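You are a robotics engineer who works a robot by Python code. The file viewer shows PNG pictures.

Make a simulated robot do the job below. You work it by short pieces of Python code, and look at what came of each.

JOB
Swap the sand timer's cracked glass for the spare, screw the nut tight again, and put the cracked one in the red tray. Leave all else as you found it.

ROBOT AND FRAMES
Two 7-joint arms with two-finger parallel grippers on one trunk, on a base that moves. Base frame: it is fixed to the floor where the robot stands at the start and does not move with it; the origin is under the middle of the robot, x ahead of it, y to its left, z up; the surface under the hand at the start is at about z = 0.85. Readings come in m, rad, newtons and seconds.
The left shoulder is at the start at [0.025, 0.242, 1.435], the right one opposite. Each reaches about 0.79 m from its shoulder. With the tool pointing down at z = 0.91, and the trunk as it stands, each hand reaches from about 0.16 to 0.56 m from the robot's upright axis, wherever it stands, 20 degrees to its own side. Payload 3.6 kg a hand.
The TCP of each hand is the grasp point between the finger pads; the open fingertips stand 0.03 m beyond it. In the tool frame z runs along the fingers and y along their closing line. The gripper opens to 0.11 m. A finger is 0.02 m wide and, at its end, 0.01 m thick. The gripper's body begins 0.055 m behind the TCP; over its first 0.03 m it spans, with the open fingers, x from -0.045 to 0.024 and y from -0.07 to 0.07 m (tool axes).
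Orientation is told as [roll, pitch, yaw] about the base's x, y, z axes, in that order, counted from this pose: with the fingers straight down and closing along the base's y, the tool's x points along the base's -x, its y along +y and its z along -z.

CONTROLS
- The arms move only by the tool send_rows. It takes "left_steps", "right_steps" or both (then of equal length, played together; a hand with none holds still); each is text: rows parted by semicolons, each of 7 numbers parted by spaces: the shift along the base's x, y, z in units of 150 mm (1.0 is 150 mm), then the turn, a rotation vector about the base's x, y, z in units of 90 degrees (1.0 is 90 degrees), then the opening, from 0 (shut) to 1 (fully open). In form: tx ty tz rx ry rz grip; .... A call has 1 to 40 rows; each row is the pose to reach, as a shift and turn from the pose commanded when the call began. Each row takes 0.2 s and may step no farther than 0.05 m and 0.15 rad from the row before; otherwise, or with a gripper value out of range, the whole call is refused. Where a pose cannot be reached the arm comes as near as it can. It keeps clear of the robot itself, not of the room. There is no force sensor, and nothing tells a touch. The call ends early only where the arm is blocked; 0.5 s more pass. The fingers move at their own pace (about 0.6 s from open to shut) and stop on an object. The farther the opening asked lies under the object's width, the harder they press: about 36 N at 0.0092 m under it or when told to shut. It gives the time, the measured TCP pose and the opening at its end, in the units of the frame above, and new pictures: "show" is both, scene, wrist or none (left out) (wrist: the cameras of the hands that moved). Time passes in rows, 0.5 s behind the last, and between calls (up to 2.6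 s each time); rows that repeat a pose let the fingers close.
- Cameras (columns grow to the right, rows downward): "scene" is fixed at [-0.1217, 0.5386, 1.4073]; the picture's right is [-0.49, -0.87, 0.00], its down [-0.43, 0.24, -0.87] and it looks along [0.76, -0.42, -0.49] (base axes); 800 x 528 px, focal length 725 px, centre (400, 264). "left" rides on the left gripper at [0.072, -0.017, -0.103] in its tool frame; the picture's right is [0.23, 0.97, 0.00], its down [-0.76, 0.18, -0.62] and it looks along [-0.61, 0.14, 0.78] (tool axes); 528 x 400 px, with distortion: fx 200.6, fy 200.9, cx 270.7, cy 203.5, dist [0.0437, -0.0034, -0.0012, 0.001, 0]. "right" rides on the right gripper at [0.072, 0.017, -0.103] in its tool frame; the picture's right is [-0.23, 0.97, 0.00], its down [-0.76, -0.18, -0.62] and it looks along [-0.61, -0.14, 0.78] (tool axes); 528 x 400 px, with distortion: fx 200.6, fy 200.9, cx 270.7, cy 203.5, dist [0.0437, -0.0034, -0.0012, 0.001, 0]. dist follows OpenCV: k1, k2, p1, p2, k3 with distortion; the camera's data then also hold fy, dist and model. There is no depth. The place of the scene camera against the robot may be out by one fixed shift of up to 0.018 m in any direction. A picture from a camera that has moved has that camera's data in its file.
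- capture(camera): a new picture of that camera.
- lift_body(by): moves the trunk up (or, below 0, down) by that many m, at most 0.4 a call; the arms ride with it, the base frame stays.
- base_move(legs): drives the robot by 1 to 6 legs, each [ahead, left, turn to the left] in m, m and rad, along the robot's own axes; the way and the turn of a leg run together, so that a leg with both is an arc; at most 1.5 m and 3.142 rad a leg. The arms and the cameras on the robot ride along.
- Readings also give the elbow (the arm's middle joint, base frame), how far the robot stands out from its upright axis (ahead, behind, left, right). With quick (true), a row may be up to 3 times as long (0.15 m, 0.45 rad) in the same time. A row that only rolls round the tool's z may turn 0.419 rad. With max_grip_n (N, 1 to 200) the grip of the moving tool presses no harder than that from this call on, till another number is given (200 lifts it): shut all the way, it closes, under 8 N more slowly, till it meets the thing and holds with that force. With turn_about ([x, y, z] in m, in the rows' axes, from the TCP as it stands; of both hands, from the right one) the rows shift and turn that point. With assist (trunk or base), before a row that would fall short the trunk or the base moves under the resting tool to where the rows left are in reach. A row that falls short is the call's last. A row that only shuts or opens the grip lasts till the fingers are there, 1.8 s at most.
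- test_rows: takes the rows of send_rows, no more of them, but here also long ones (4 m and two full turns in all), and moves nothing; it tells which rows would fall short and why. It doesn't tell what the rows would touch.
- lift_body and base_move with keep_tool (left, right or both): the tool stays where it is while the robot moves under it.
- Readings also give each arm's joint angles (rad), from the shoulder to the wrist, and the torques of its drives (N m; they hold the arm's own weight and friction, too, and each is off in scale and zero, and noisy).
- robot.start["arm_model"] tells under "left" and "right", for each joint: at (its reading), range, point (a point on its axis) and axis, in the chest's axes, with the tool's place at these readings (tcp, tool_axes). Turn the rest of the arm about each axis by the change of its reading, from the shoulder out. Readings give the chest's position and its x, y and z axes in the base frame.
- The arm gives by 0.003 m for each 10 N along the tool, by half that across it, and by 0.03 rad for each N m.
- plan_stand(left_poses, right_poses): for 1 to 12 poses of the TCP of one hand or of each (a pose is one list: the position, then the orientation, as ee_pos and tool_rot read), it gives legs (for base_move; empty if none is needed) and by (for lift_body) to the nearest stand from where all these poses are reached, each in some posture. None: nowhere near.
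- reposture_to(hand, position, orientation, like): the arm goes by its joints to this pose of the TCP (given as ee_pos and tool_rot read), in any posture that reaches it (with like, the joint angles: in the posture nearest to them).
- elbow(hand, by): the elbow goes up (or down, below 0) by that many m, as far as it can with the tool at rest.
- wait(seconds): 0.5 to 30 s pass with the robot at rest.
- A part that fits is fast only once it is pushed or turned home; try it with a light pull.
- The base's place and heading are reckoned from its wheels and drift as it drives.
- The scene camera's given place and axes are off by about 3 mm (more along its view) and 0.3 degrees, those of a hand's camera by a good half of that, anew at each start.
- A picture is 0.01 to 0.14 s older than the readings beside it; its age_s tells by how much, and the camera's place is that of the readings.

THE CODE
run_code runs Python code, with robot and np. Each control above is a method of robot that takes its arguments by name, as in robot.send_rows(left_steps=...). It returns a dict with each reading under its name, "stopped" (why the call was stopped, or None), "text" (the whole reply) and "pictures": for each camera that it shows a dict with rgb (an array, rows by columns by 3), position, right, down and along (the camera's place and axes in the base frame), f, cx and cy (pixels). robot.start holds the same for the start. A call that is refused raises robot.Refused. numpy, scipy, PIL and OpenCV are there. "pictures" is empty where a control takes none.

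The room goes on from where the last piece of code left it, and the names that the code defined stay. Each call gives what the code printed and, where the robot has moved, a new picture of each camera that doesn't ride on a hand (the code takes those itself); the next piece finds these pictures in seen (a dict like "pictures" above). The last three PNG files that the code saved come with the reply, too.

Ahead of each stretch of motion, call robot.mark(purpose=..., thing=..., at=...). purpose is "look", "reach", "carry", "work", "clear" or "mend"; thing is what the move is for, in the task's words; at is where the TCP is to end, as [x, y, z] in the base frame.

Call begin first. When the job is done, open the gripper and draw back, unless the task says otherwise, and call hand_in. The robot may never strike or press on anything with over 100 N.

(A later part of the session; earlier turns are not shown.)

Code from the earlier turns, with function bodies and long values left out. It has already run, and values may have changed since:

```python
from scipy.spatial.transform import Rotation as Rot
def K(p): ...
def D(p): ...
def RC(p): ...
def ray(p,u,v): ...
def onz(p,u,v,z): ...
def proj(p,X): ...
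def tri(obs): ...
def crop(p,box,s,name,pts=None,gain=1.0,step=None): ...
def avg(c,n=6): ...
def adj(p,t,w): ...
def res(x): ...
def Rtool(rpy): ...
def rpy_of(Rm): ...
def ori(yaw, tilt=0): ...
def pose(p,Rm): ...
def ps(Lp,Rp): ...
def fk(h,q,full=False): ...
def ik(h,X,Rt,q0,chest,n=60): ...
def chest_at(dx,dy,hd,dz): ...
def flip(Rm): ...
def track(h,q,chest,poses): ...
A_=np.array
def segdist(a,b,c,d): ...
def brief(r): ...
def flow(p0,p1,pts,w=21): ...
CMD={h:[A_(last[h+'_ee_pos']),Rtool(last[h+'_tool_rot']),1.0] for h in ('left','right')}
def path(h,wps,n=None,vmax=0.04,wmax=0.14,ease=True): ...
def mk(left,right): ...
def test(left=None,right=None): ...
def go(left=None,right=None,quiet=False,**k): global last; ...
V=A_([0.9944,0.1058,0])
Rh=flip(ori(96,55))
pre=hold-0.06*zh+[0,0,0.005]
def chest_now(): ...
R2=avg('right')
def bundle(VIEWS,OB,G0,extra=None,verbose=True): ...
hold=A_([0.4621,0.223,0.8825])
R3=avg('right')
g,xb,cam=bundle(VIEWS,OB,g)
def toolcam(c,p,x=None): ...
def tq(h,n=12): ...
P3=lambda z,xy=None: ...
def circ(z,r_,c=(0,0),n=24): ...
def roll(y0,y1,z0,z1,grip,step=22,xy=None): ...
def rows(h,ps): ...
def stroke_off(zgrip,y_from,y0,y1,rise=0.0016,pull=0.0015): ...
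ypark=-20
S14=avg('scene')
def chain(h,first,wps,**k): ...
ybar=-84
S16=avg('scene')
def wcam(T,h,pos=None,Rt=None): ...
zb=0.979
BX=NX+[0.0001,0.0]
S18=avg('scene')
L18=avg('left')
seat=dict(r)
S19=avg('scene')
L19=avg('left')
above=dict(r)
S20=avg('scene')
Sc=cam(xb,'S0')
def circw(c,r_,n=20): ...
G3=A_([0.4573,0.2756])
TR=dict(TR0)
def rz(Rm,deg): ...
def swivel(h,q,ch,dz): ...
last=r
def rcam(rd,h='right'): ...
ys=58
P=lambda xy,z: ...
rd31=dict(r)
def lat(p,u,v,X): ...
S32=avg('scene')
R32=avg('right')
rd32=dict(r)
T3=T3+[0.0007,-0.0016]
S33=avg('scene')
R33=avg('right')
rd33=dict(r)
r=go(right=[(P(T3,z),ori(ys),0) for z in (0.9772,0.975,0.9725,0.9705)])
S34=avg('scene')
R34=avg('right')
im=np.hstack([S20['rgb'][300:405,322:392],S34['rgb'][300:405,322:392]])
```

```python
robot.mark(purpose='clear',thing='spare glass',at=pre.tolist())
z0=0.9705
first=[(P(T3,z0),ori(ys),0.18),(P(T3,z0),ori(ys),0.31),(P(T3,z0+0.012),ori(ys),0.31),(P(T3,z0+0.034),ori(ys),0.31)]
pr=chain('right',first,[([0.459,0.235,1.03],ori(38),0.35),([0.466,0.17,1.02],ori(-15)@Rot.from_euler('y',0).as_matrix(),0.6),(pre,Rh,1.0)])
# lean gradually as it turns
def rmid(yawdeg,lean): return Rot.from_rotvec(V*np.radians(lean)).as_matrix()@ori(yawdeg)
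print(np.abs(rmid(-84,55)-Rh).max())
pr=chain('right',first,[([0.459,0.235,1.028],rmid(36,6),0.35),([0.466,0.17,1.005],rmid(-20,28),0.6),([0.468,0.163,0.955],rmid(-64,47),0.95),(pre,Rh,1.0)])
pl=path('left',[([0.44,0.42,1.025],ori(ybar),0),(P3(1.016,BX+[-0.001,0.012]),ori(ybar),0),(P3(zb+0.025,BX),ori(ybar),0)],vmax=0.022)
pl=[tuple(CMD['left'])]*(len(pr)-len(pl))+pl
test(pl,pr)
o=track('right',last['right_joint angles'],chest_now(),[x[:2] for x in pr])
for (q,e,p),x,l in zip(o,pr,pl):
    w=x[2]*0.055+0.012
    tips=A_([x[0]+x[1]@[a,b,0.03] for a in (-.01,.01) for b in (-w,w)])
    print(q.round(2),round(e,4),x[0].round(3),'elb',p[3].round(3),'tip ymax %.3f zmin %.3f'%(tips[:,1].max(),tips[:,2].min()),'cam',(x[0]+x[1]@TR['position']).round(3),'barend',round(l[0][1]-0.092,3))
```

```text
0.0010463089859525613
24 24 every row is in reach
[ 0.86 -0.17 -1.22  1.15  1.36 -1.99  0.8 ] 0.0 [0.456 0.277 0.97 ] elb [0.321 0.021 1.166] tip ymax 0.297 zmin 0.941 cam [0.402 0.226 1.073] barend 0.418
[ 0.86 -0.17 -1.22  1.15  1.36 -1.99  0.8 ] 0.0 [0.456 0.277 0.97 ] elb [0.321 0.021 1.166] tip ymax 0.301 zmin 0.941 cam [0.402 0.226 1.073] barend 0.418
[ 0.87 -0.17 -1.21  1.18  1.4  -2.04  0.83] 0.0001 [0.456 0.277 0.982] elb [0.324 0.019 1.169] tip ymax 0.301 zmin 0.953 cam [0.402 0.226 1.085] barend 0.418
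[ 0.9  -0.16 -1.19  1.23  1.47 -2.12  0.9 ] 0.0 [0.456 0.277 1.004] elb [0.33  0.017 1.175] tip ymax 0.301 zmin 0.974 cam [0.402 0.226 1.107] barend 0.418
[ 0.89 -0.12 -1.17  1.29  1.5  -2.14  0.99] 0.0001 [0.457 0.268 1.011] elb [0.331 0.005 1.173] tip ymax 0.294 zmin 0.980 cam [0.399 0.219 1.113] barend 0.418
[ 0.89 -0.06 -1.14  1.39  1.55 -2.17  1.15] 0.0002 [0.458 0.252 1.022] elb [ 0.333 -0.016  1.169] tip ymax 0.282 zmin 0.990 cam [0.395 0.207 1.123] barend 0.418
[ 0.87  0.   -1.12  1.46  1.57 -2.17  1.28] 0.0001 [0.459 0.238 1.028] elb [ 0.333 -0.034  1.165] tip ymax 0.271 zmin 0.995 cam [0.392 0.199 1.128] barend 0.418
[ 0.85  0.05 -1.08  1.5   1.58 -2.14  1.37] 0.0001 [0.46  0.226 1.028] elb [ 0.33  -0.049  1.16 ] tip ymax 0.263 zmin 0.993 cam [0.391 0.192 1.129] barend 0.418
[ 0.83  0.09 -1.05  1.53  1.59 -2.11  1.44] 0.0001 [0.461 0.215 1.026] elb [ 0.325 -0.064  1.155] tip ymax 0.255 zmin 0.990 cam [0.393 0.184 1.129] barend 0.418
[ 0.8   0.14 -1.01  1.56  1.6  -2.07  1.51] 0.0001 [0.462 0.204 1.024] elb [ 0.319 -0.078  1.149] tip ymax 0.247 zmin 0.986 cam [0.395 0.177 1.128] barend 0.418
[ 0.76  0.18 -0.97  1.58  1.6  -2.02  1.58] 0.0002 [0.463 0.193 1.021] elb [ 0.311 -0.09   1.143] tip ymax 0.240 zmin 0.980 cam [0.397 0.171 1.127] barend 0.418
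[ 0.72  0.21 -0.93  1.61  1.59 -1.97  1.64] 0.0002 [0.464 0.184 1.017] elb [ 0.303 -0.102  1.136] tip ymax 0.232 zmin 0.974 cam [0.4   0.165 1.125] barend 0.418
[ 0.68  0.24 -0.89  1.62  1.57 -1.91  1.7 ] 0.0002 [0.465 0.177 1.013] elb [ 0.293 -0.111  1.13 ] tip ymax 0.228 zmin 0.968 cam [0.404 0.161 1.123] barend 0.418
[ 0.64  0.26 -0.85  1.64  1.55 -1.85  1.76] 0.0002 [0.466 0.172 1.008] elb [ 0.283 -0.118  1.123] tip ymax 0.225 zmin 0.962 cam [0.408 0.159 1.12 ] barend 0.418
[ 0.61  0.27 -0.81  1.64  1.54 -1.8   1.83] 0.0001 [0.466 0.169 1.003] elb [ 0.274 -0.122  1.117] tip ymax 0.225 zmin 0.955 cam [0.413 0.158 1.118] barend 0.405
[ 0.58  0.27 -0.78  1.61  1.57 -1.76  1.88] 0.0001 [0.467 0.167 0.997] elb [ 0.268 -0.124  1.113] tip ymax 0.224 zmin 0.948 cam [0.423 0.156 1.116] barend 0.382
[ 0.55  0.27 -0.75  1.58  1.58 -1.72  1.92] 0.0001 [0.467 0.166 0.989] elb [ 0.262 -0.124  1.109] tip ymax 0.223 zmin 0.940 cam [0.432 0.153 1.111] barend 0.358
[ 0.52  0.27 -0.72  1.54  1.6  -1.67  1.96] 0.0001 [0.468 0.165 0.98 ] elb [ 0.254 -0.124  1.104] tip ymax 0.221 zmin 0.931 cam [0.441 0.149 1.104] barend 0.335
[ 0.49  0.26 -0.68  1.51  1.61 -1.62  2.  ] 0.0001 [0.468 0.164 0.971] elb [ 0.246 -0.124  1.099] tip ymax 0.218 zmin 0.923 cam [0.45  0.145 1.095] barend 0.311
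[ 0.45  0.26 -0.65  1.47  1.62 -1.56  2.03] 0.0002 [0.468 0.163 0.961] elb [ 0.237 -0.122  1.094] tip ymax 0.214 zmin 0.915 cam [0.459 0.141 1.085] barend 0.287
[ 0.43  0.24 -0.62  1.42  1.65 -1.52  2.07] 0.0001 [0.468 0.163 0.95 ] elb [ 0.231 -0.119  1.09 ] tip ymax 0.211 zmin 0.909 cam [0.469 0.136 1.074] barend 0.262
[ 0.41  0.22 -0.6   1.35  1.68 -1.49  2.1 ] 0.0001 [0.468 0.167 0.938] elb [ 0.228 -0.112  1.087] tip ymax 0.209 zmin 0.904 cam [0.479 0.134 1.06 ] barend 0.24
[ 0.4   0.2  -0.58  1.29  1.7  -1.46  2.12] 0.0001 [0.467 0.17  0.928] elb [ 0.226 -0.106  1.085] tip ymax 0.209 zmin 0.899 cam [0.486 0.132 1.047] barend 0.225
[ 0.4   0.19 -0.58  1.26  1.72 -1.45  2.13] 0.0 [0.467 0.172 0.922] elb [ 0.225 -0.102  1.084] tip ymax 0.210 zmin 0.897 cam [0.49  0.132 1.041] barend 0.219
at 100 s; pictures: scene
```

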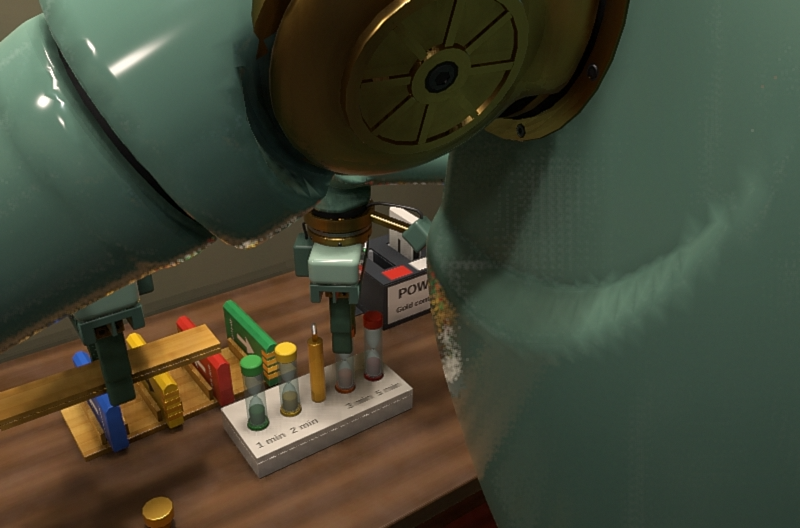

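```python
pr=chain('right',first,[([0.459,0.232,1.028],rmid(36,6),0.33),([0.467,0.15,1.005],rmid(-20,28),0.45),([0.47,0.147,0.955],rmid(-64,47),0.9),(pre,Rh,1.0)])
pl=path('left',[([0.44,0.42,1.025],ori(ybar),0),(P3(1.016,BX+[-0.001,0.012]),ori(ybar),0),(P3(zb+0.025,BX),ori(ybar),0)],vmax=0.022)
pl=[tuple(CMD['left'])]*(len(pr)-len(pl))+pl
robot.mark(purpose='clear',thing='spare glass',at=P(T3,z0+0.034).tolist())
r=go(right=first,max_grip_n=200)
S35=avg('scene',3)
print('spare cap vs old',flow(S20,S35,[(343,334),(372,321),(344,388)],w=15))
im=np.hstack([S20['rgb'][300:405,322:392],S35['rgb'][300:405,322:392]]);crop(im,(0,0,140,105),10,'b.png',gain=1.3)
```

```text
right pos [0.457  0.2749 1.0043] err mm [ 0.9 -2.2 -0.2] rot err deg [0.08 0.02 0.04] w 0.0342 
   q [ 0.9  -0.16 -1.19  1.23  1.47 -2.12  0.9 ] tq [13.96 -5.96  4.25  4.34  0.09 -0.13  0.01]
spare cap vs old [(np.float64(340.89817798882723), np.float32(327.36923)), (np.float64(375.06237429380417), np.float64(320.6049402952194)), (np.float64(344.1055743768811), np.float64(388.2073652744293))]
at 102 s; pictures: scene, b.png
```

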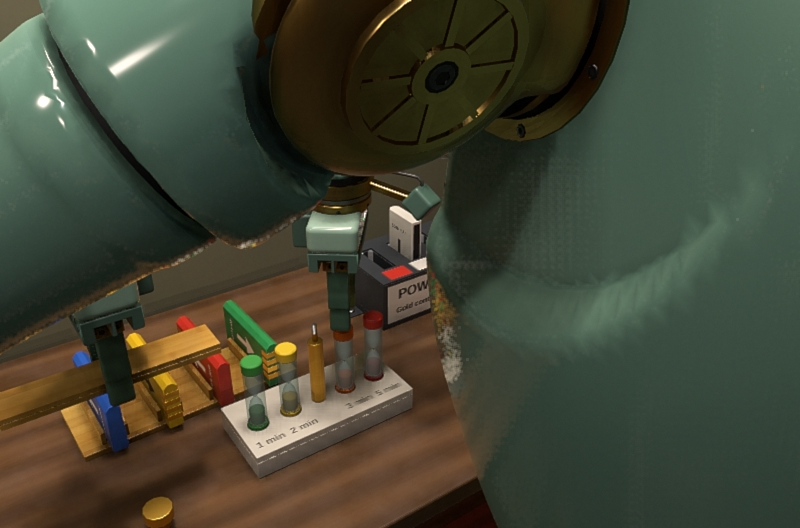

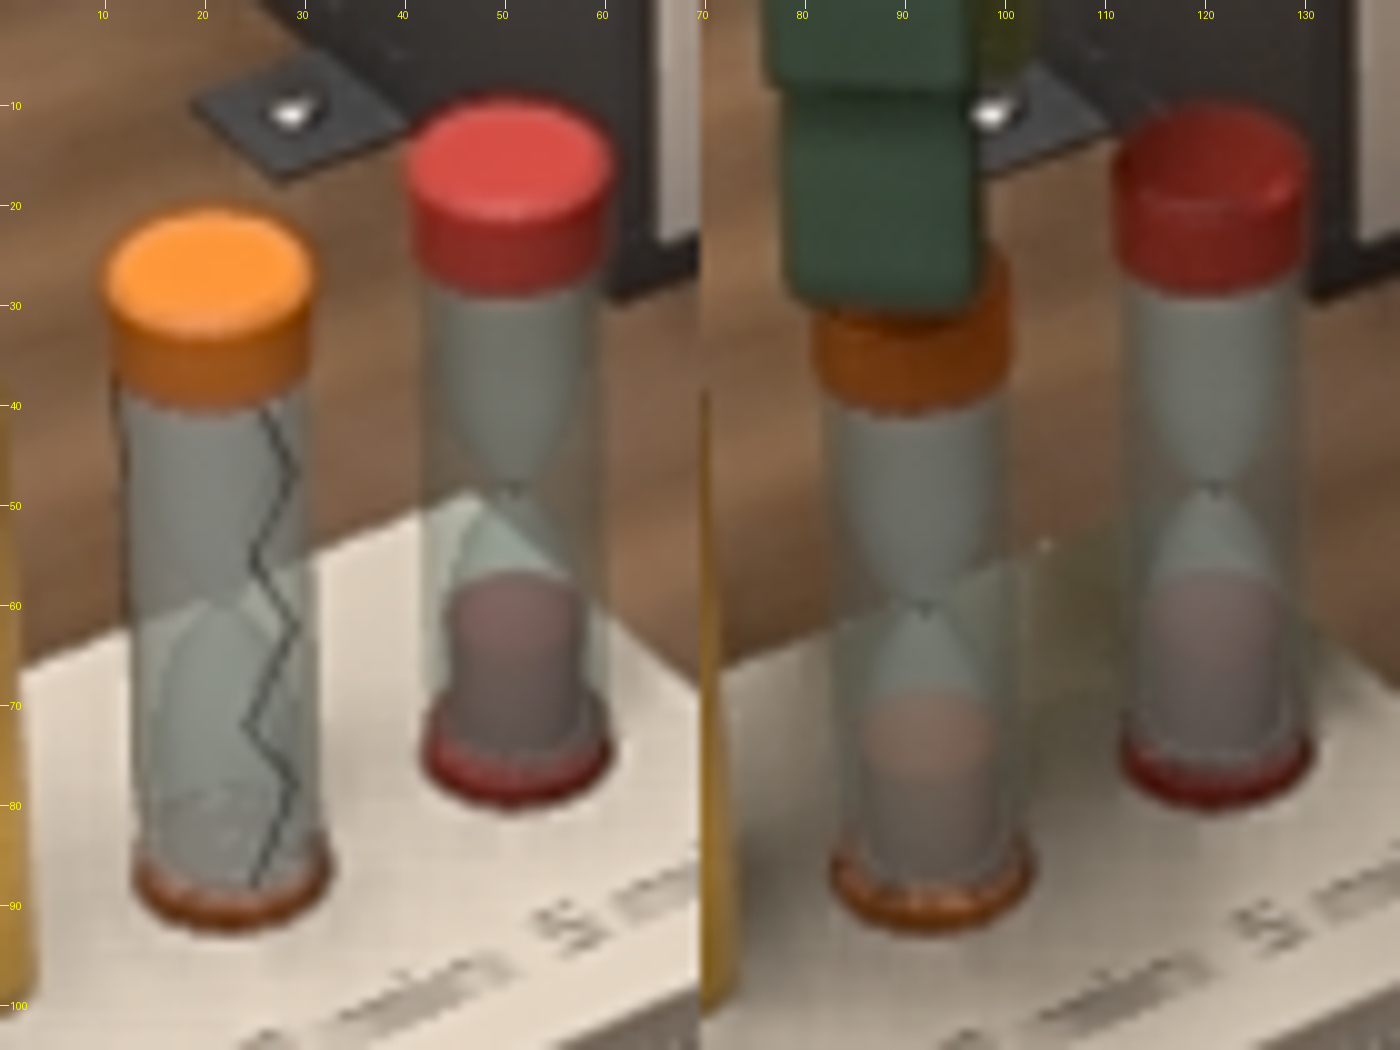

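```python
robot.mark(purpose='carry',thing='top bar of the sand timer',at=P3(zb,BX).tolist())
a,b=pl[4:],pr[4:]
test(a,b)
r=go(a,b);print(r['right_elbow'],r['stands out'])
S36=avg('scene');L36=avg('left');R36=avg('right');rd36=dict(r)
print('vs lift-off reading mm',(A_(r['left_ee_pos'])-above['left_ee_pos'])*1000,np.degrees(A_(r['left_tool_rot'])-above['left_tool_rot']))
def fl(p0,p1,pts,w=15): return np.round(A_(flow(p0,p1,pts,w),float)-A_(pts),2).tolist()
print('scene bar corners',fl(S19,S36,[(222,331),(237,349),(378,278),(396,292)]),'base',fl(S19,S36,[(256,458),(411,388),(221,408)]))
print('left cam: base text',fl(L19,L36,[(254,12),(246,68),(243,92),(237,138)]),'bar',fl(L19,L36,[(265,182),(232,222),(277,225)]),'rack',fl(L19,L36,[(333,148),(345,130)]))
im=np.hstack([L19['rgb'][0:240,200:370],L36['rgb'][0:240,200:370]]);crop(im,(0,0,340,240),4,'a.png',gain=1.5)
crop(S36,(215,260,425,440),6,'b.png',gain=1.4)
crop(R36,(120,0,420,220),4,'c.png',gain=1.2)
```

```text
20 20 every row is in reach
left pos [0.454  0.3094 1.0048] err mm [-0.6 -1.2  0.8] rot err deg [ 0.13 -0.16  0.35] w 0.0357 
   q [ 0.7   0.46 -0.98  1.83  1.63 -2.26  0.38] tq [11.04 -0.03  6.34  2.93 -0.09  0.2   0.08]
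right pos [0.4669 0.1716 0.9218] err mm [-0.1 -0.8 -0.6] rot err deg [ 0.05  0.14 -0.32] w 0.108 
   q [ 0.4   0.2  -0.58  1.26  1.72 -1.44  2.13] tq [10.91 -0.53  2.34  6.04  0.63  0.44 -0.01]
[0.2262, -0.1046, 1.0869] [0.482, 0.304, 0.432, 0.36]
vs lift-off reading mm [-0.4 -0.7  1.6] [0.2865 0.2865 0.5157]
scene bar corners [[0.64, -0.14], [1.09, 0.63], [0.29, -0.16], [0.82, -0.08]] base [[0.0, -0.01], [-0.03, 0.0], [0.03, -0.01]]
left cam: base text [[1.18, 0.35], [0.75, 0.02], [0.65, -0.13], [-0.04, -0.19]] bar [[-0.19, 0.13], [-0.42, -0.13], [-1.32, -0.33]] rack [[-0.23, 0.34], [0.12, 0.41]]
at 106 s; pictures: scene, a.png, b.png, c.png
```

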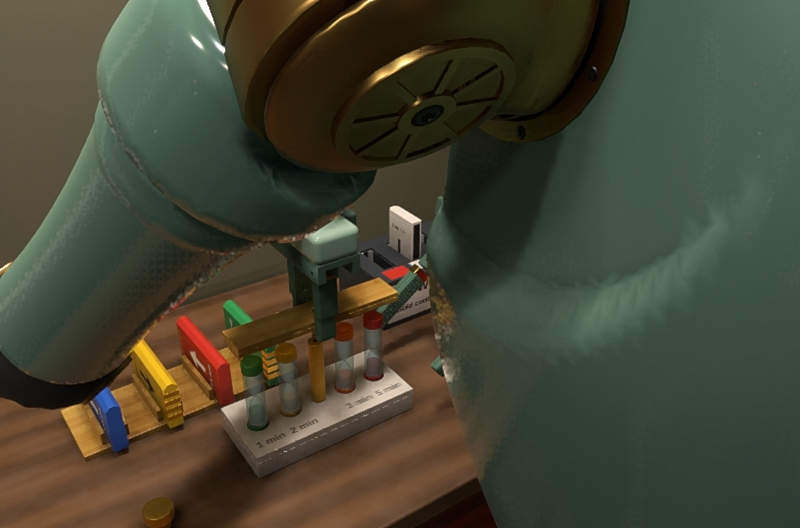

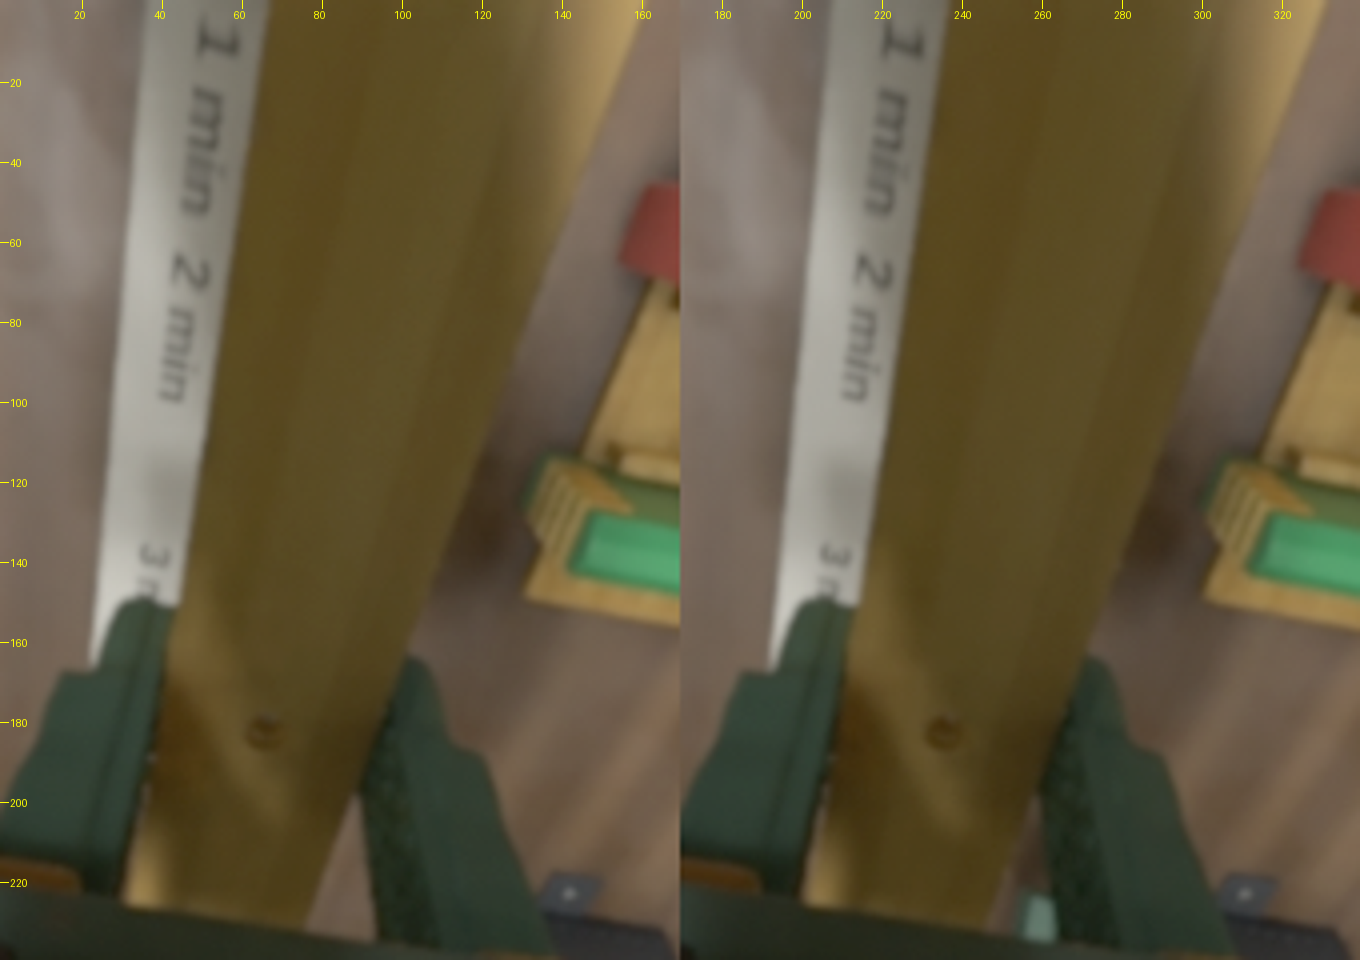

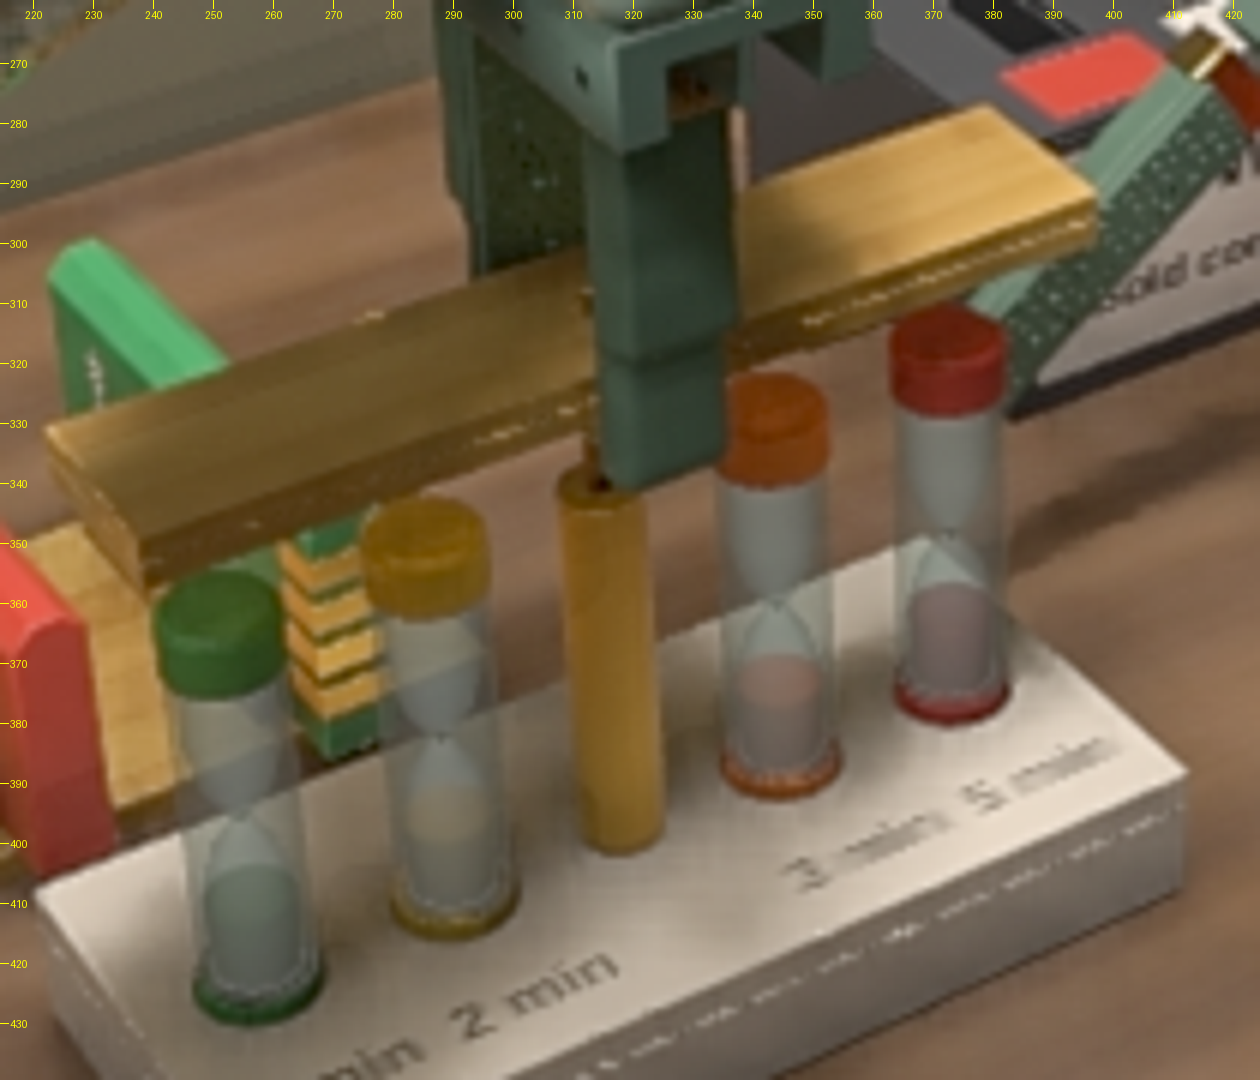

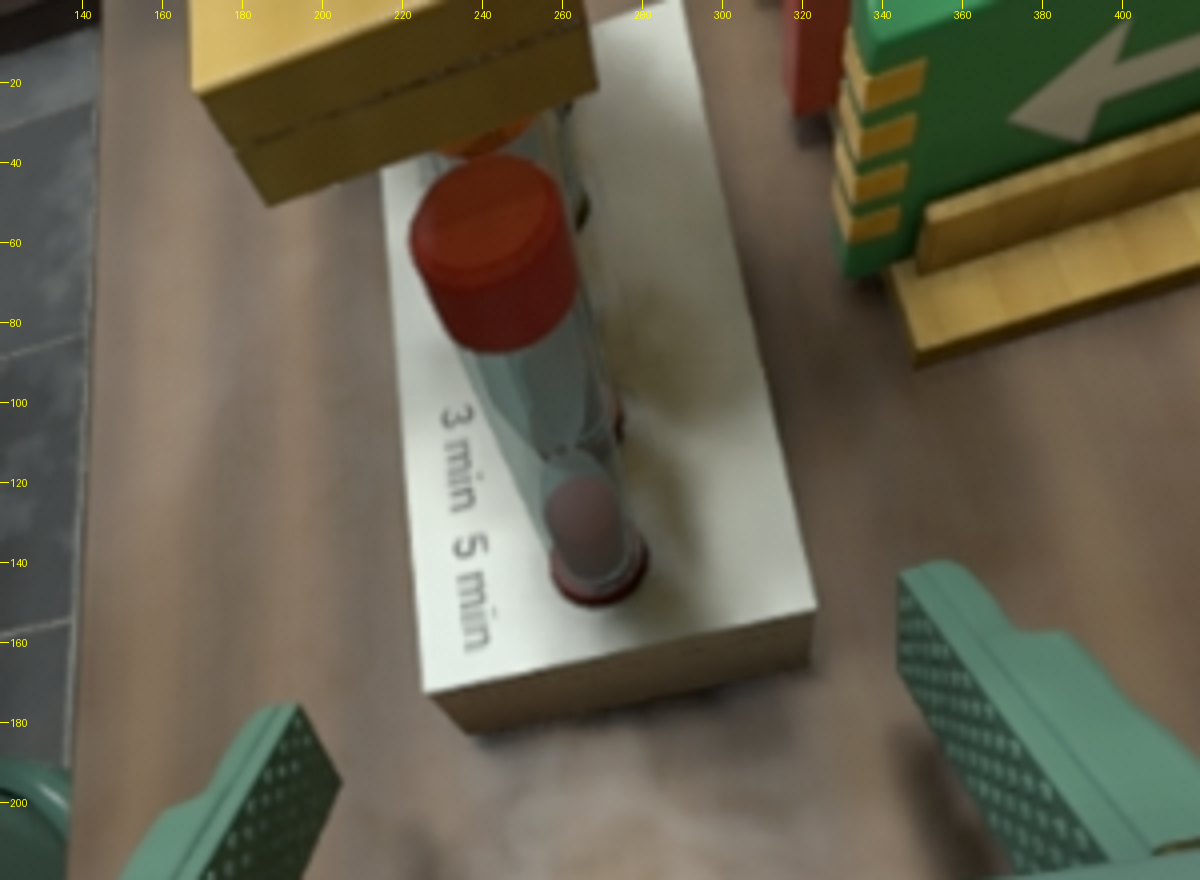

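```python
BX2=BX+[0.0002,0.0006];yb2=ybar-0.45
r=go([(P3(zb+0.022,BX2),ori(yb2),0)])
S37=avg('scene');L37=avg('left');R37=avg('right');rd37=dict(r)
print('vs lift-off reading mm',(A_(r['left_ee_pos'])-above['left_ee_pos'])*1000,np.degrees(A_(r['left_tool_rot'])-above['left_tool_rot']))
print('scene bar corners',fl(S19,S37,[(222,331),(237,349),(378,278),(318,283),(325,319)],w=11))
print('left cam: base text',fl(L19,L37,[(254,12),(246,68),(243,92),(237,138)]))
print('expected for 3 mm down: scene',(proj(Sc,[0.4537,0.31,0.99])-proj(Sc,[0.4537,0.31,0.993])))
cl=rcam(above,'left');cl2=adj(cl,A_([0,0,-0.003]),np.zeros(3))
print(' left',[(proj(cl2,onz(cl,u,v,0.8796))[0]-[u,v]).round(2).tolist() for u,v in [(254,12),(246,68),(243,92),(237,138)]])
crop(L37,(250,168,282,198),28,'a.png',gain=1.9,step=2)
```

```text
left pos [0.4548 0.3108 1.0021] err mm [ 0.  -0.4  1.1] rot err deg [-0.05 -0.12  0.17] w 0.0357 
   q [ 0.7   0.46 -0.97  1.82  1.62 -2.26  0.36] tq [10.84  0.18  6.    3.22 -0.09  0.18  0.07]
vs lift-off reading mm [ 0.4  0.7 -1.1] [ 0.2292  0.1146 -0.1146]
scene bar corners [[-0.2, 1.49], [0.06, 1.69], [-0.29, 1.9], [-0.03, 2.21], [-0.25, 1.81]]
left cam: base text [[-0.85, 1.34], [-0.88, 1.42], [-0.77, 1.46], [-0.81, 1.42]]
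expected for 3 mm down: scene [[0.1642 2.4707]]
 left [[-0.23, -0.37], [-0.3, 0.37], [-0.31, 0.62], [-0.34, 1.0]]
at 107 s; pictures: scene, a.png
```

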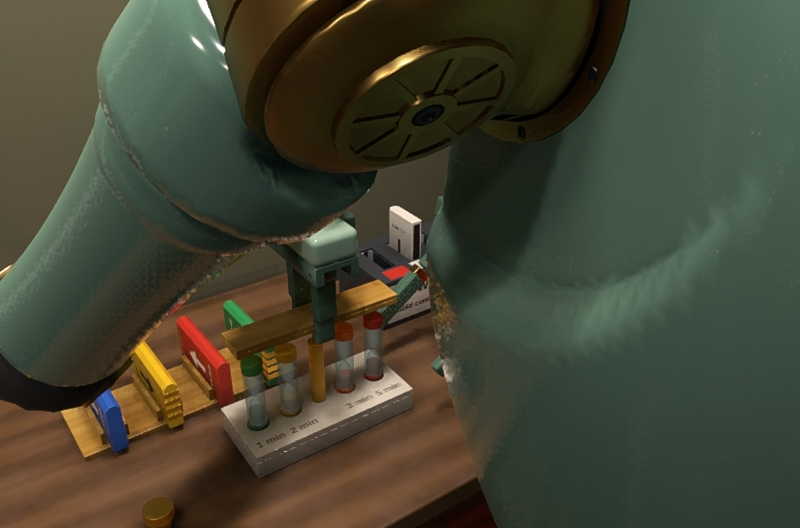

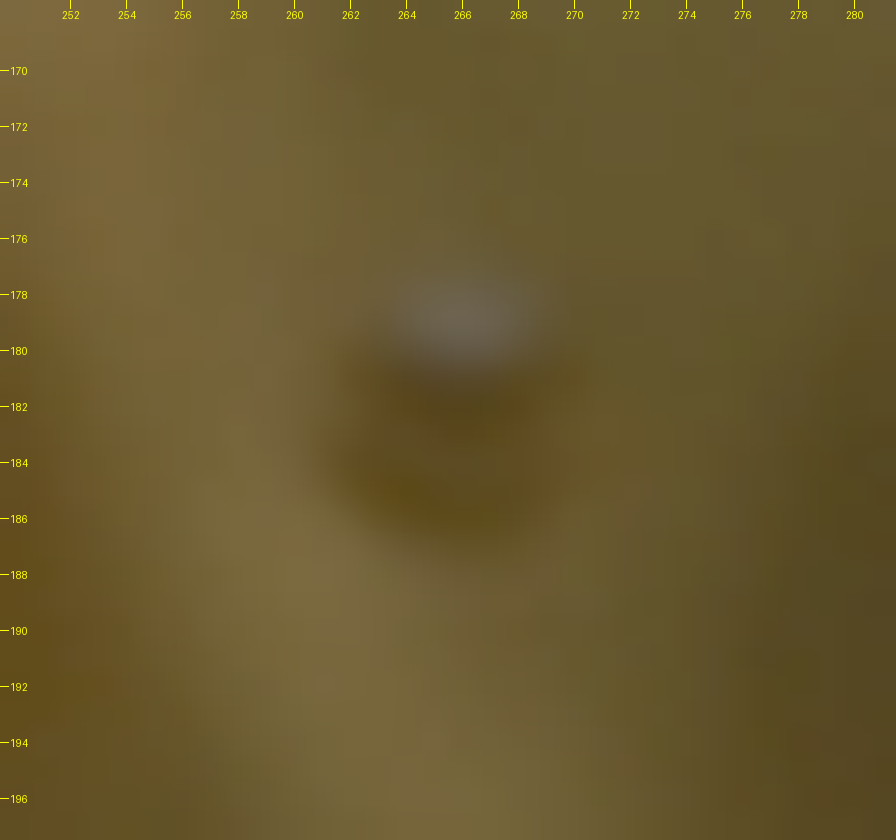

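```python
BX2=BX+[0.0,0.0004];yb2=ybar-0.4
r=go([(P3(zb+d,BX2),ori(yb2),0) for d in (0.02,0.018,0.0155)])
ez=r['left_ee_pos'][2]-CMD['left'][0][2]
S38=avg('scene',3);print('scene',fl(S37,S38,[(222,332),(237,351),(378,280),(318,285)],w=11))
if ez<0.002:
    r=go([(P3(zb+d,BX2),ori(yb2),0) for d in (0.012,0.008,0.0055)])
S39=avg('scene');L39=avg('left');R39=avg('right');rd39=dict(r)
print('vs seat reading',(A_(r['left_ee_pos'])-seat['left_ee_pos'])*1000,np.degrees(A_(r['left_tool_rot'])-seat['left_tool_rot']))
crop(S39,(215,270,425,440),6,'b.png',gain=1.4)
crop(L39,(225,140,310,215),10,'a.png',gain=1.9,step=5)
crop(R39,(160,0,330,170),6,'c.png',gain=1.3)
```

```text
left pos [0.4548 0.3111 0.9943] err mm [ 0.2  0.1 -0.2] rot err deg [-0.05 -0.12  0.12] w 0.0357 
   q [ 0.68  0.46 -0.97  1.8   1.59 -2.24  0.33] tq [10.84 -0.44  6.2   2.96 -0.12  0.18  0.09]
scene [[0.31, 9.24], [0.07, 7.42], [-0.38, 6.03], [0.36, -4.04]]
left pos [0.455  0.3109 0.984 ] err mm [ 0.4 -0.1 -0.5] rot err deg [-0.03 -0.23  0.12] w 0.0357 
   q [ 0.66  0.45 -0.97  1.78  1.55 -2.21  0.3 ] tq [10.87  0.08  5.93  3.34 -0.1   0.16  0.08]
vs seat reading [0.3 0.9 6.6] [ 0.4584  0.1146 -0.1719]
at 109 s; pictures: scene, b.png, a.png, c.png
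```

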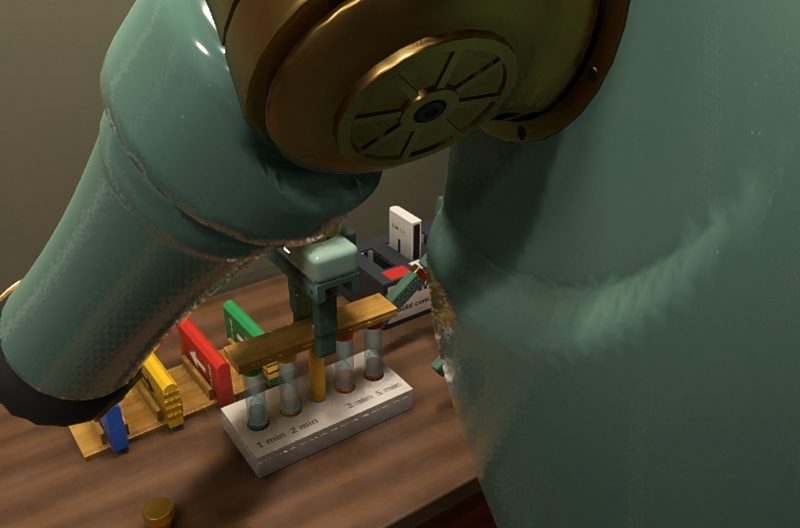

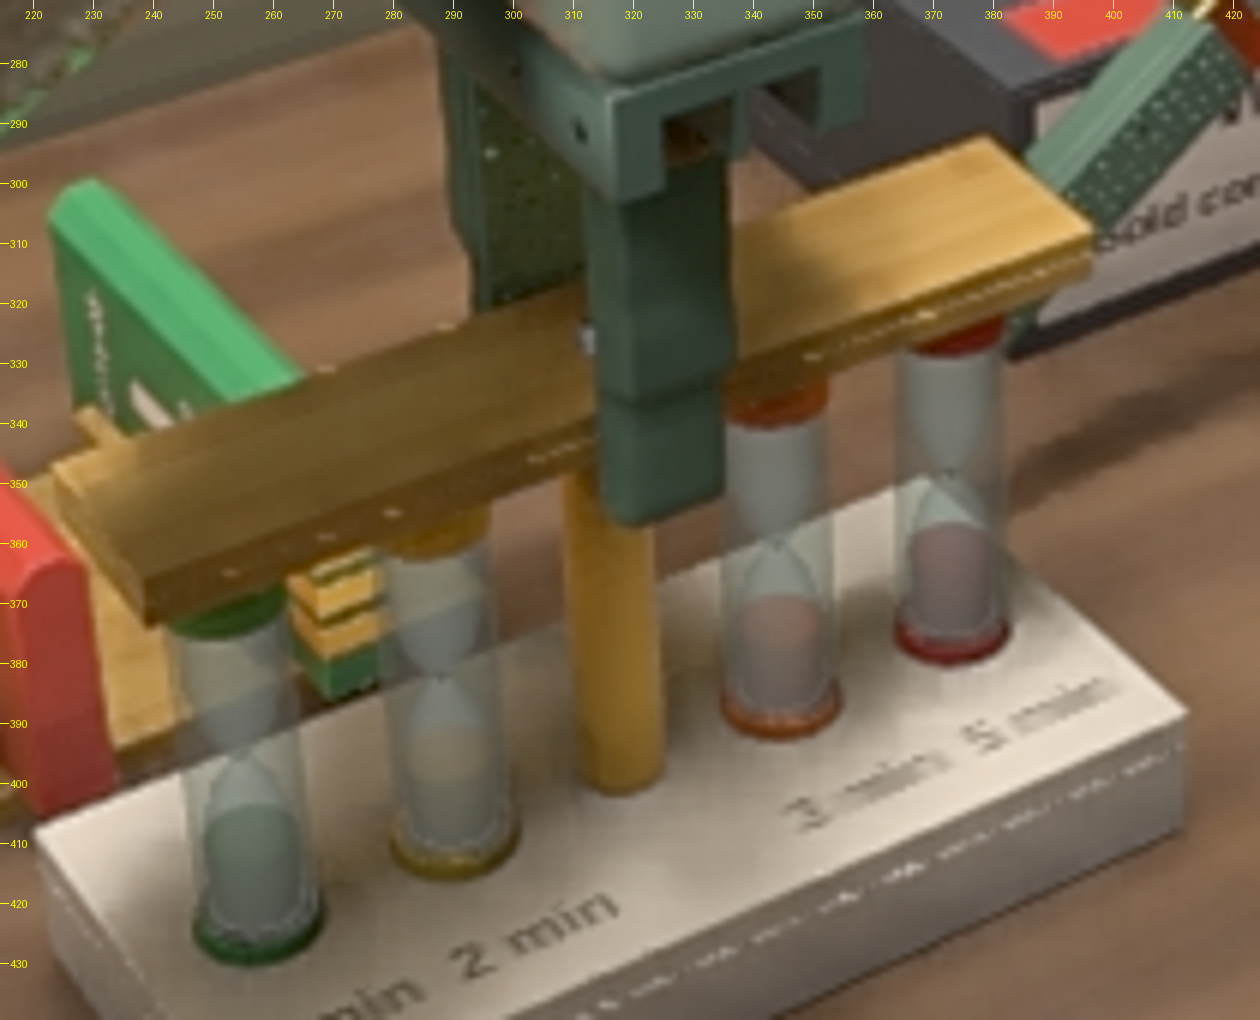

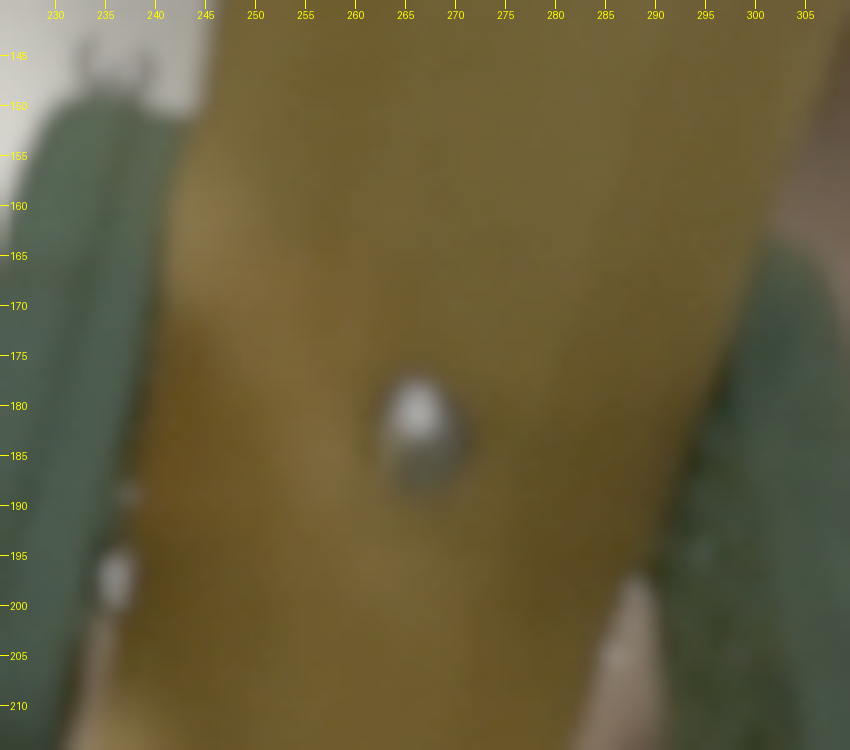

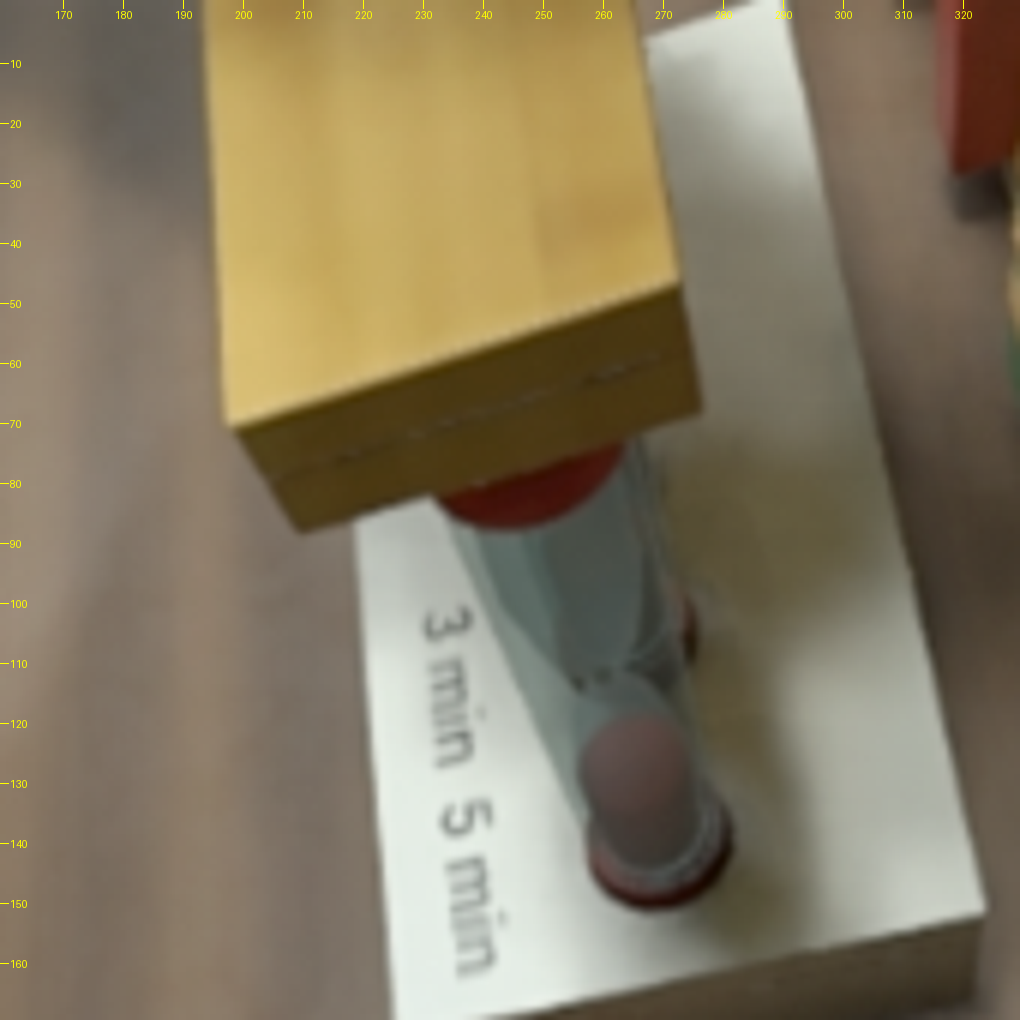

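```python
R2c=cam(xb,'R2');print('right cam base corners now vs then',fl(R2,R39,[(225.5,172),(323.5,151)]))
for (a,b),(c,d) in [((205,81),(197.3,70.5)),((275.7,61),(272.5,46.7))]:
    print([((onz(R2c,c,d,0.9672+dz)-onz(R2c,a,b,0.9672))*1000).round(1).tolist() for dz in (0.005,0.006,0.007)])
print('left cam vs seat',fl(L18,L39,[(249,30),(238,95),(240,70)]),'expected',[(proj(adj(rcam(seat,'left'),A_([0,0,0.0062]),np.zeros(3)),onz(rcam(seat,'left'),u,v,0.8796))[0]-[u,v]).round(2).tolist() for u,v in [(249,30),(238,95),(240,70)]])
BX2=BX+[-0.0002,0.0];yb2=ybar-0.35
r=go([(P3(zb+d,BX2),ori(yb2),0) for d in (0.004,0.002,0.0,-0.0015)])
S40=avg('scene');L40=avg('left');R40=avg('right');rd40=dict(r)
print('vs seat reading',(A_(r['left_ee_pos'])-seat['left_ee_pos'])*1000)
print('scene bar corners vs seated',fl(S18,S40,[(224,354),(239,372),(378,297)],w=11),'right cam',fl(R2,R40,[(205,81),(275.7,61)]))
crop(S40,(215,270,425,440),6,'b.png',gain=1.4)
crop(np.hstack([R2['rgb'][0:170,190:330],R40['rgb'][0:170,190:330]]),(0,0,280,170),5,'c.png',gain=1.3)
```

```text
right cam base corners now vs then [[0.08, 0.34], [0.29, 0.7]]
[[-1.2, 1.0, 5.0], [-0.5, -0.3, 6.0], [0.1, -1.6, 7.0]]
[[-0.5, 2.1, 5.0], [-0.4, 0.7, 6.0], [-0.3, -0.7, 7.0]]
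left cam vs seat [[0.66, 1.45], [0.84, -0.59], [0.88, 0.37]] expected [[0.67, 0.25], [0.85, -1.46], [0.86, -0.88]]
left pos [0.4542 0.3092 0.978 ] err mm [-0.2 -1.4  0.5] rot err deg [-0.05 -0.12  0.07] w 0.0357 
   q [ 0.64  0.44 -0.95  1.77  1.52 -2.2   0.27] tq [10.76 -0.68  5.27  2.56 -0.11  0.09  0.09]
vs seat reading [-0.5 -0.8  0.6]
scene bar corners vs seated [[0.16, 0.08], [0.06, -0.03], [0.7, 0.86]] right cam [[-0.79, 2.13], [-0.73, 1.14]]
at 110 s; pictures: scene, b.png, c.png
```

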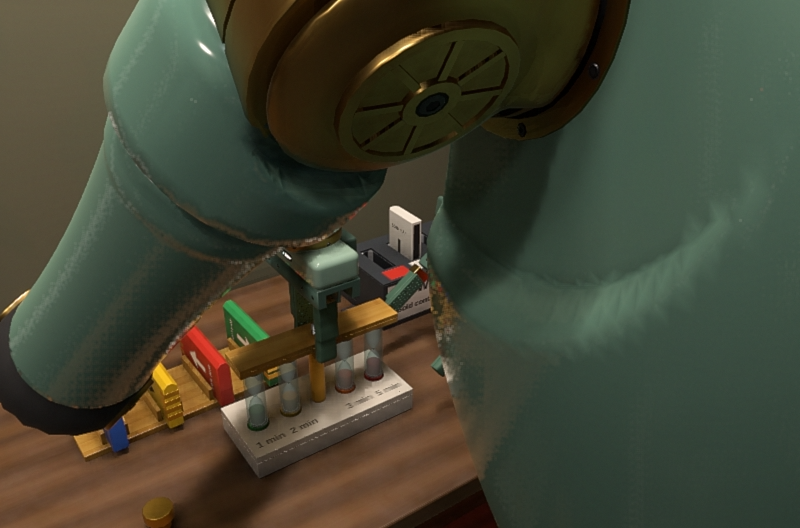

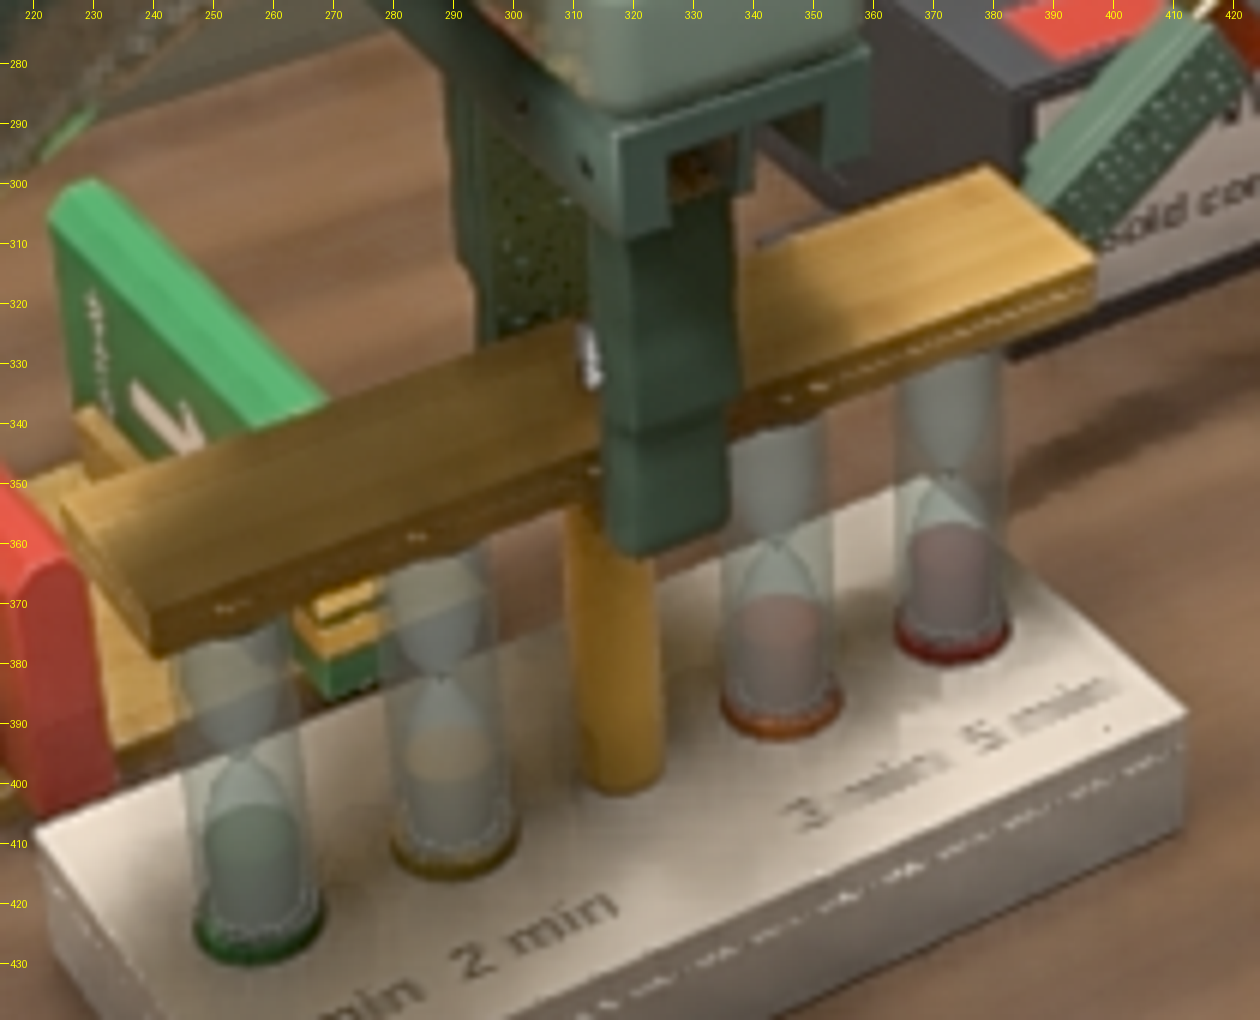

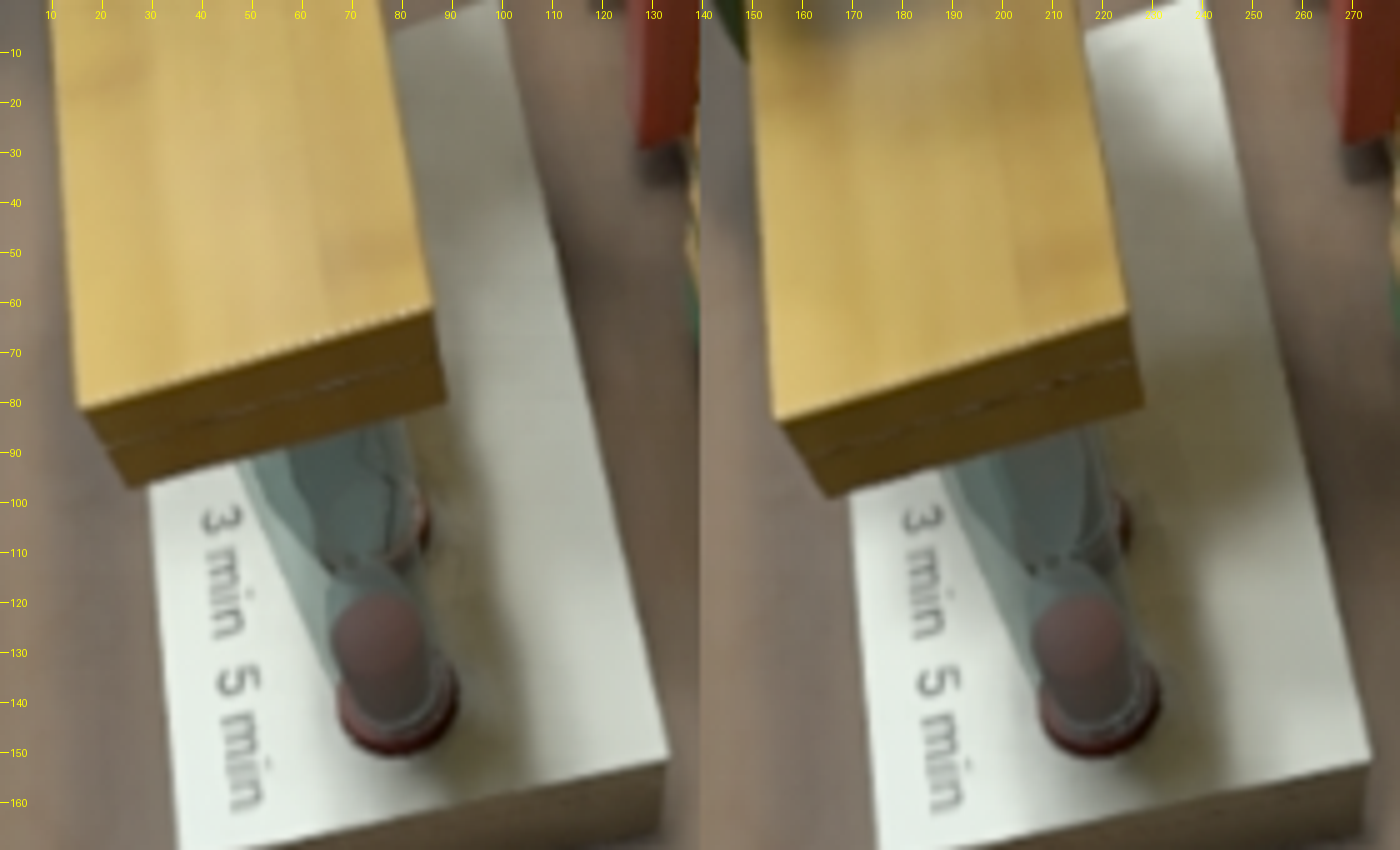

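```python
NP=A_([0.3875,0.4998])
robot.mark(purpose='reach',thing='nut',at=P(NP,0.887).tolist())
z=zb-0.0015
first=[(P3(z,BX2),ori(yb2),0.3),(P3(z,BX2),ori(yb2),0.47),(P3(z+0.014,BX2),ori(yb2),0.47),(P3(z+0.038,BX2),ori(yb2),0.47)]
pl=chain('left',first,[([0.44,0.36,1.03],ori(-68),0.46),([0.40,0.47,1.0],ori(-38),0.45),(P(NP,0.92),ori(ypark),0.42)])
hold2=hold+[0.0005,0,0]
pr=path('right',[(hold2,Rh,1.0)],vmax=0.015)
pr=[tuple(CMD['right'])]*3+pr+[pr[-1]]+[(hold2,Rh,g_) for g_ in (0.93,0.86,0.8,0.74,0.7)]
test(pl,pr)
r=go(pl,pr)
S41=avg('scene');L41=avg('left');R41=avg('right');rd41=dict(r)
print('timer vs before',fl(S16,S41,[(256,458),(221,408),(313,327)]),'bar',fl(S14,S41,[(224,354),(239,372),(378,297)],w=11))
c41=rcam(rd41,'left')
crop(L41,(225,115,310,200),11,'a.png',pts=proj(c41,circw([*NP,0.8745],0.0135)),gain=1.6,step=5)
crop(S41,(215,280,425,440),6,'b.png',gain=1.4)
crop(np.hstack([R3['rgb'][0:240,100:380],R41['rgb'][0:240,100:380]]),(0,0,560,240),2,'c.png',gain=1.3)
```

```text
13 14 every row is in reach
left pos [0.3874 0.4983 0.9198] err mm [-0.1 -1.5 -0.2] rot err deg [ 0.05 -0.02 -0.23] w 0.0468 
   q [ 0.24  0.93 -0.71  1.9   1.35 -1.71  0.86] tq [ 7.22  6.03  5.86  2.46 -0.01  0.05  0.13]
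right pos [0.4637 0.2218 0.8816] err mm [ 1.1 -1.2 -0.9] rot err deg [0.09 0.24 0.05] w 0.0899 
   q [ 0.42  0.03 -0.58  1.02  1.62 -1.34  1.97] tq [11.57 -2.66  1.39  5.68  0.52  0.33 -0.03]
timer vs before [[0.19, 0.07], [-0.0, -0.04], [0.2, 0.86]] bar [[0.6, 0.3], [0.72, -0.04], [0.7, 0.02]]
at 114 s; pictures: scene, a.png, b.png, c.png
```

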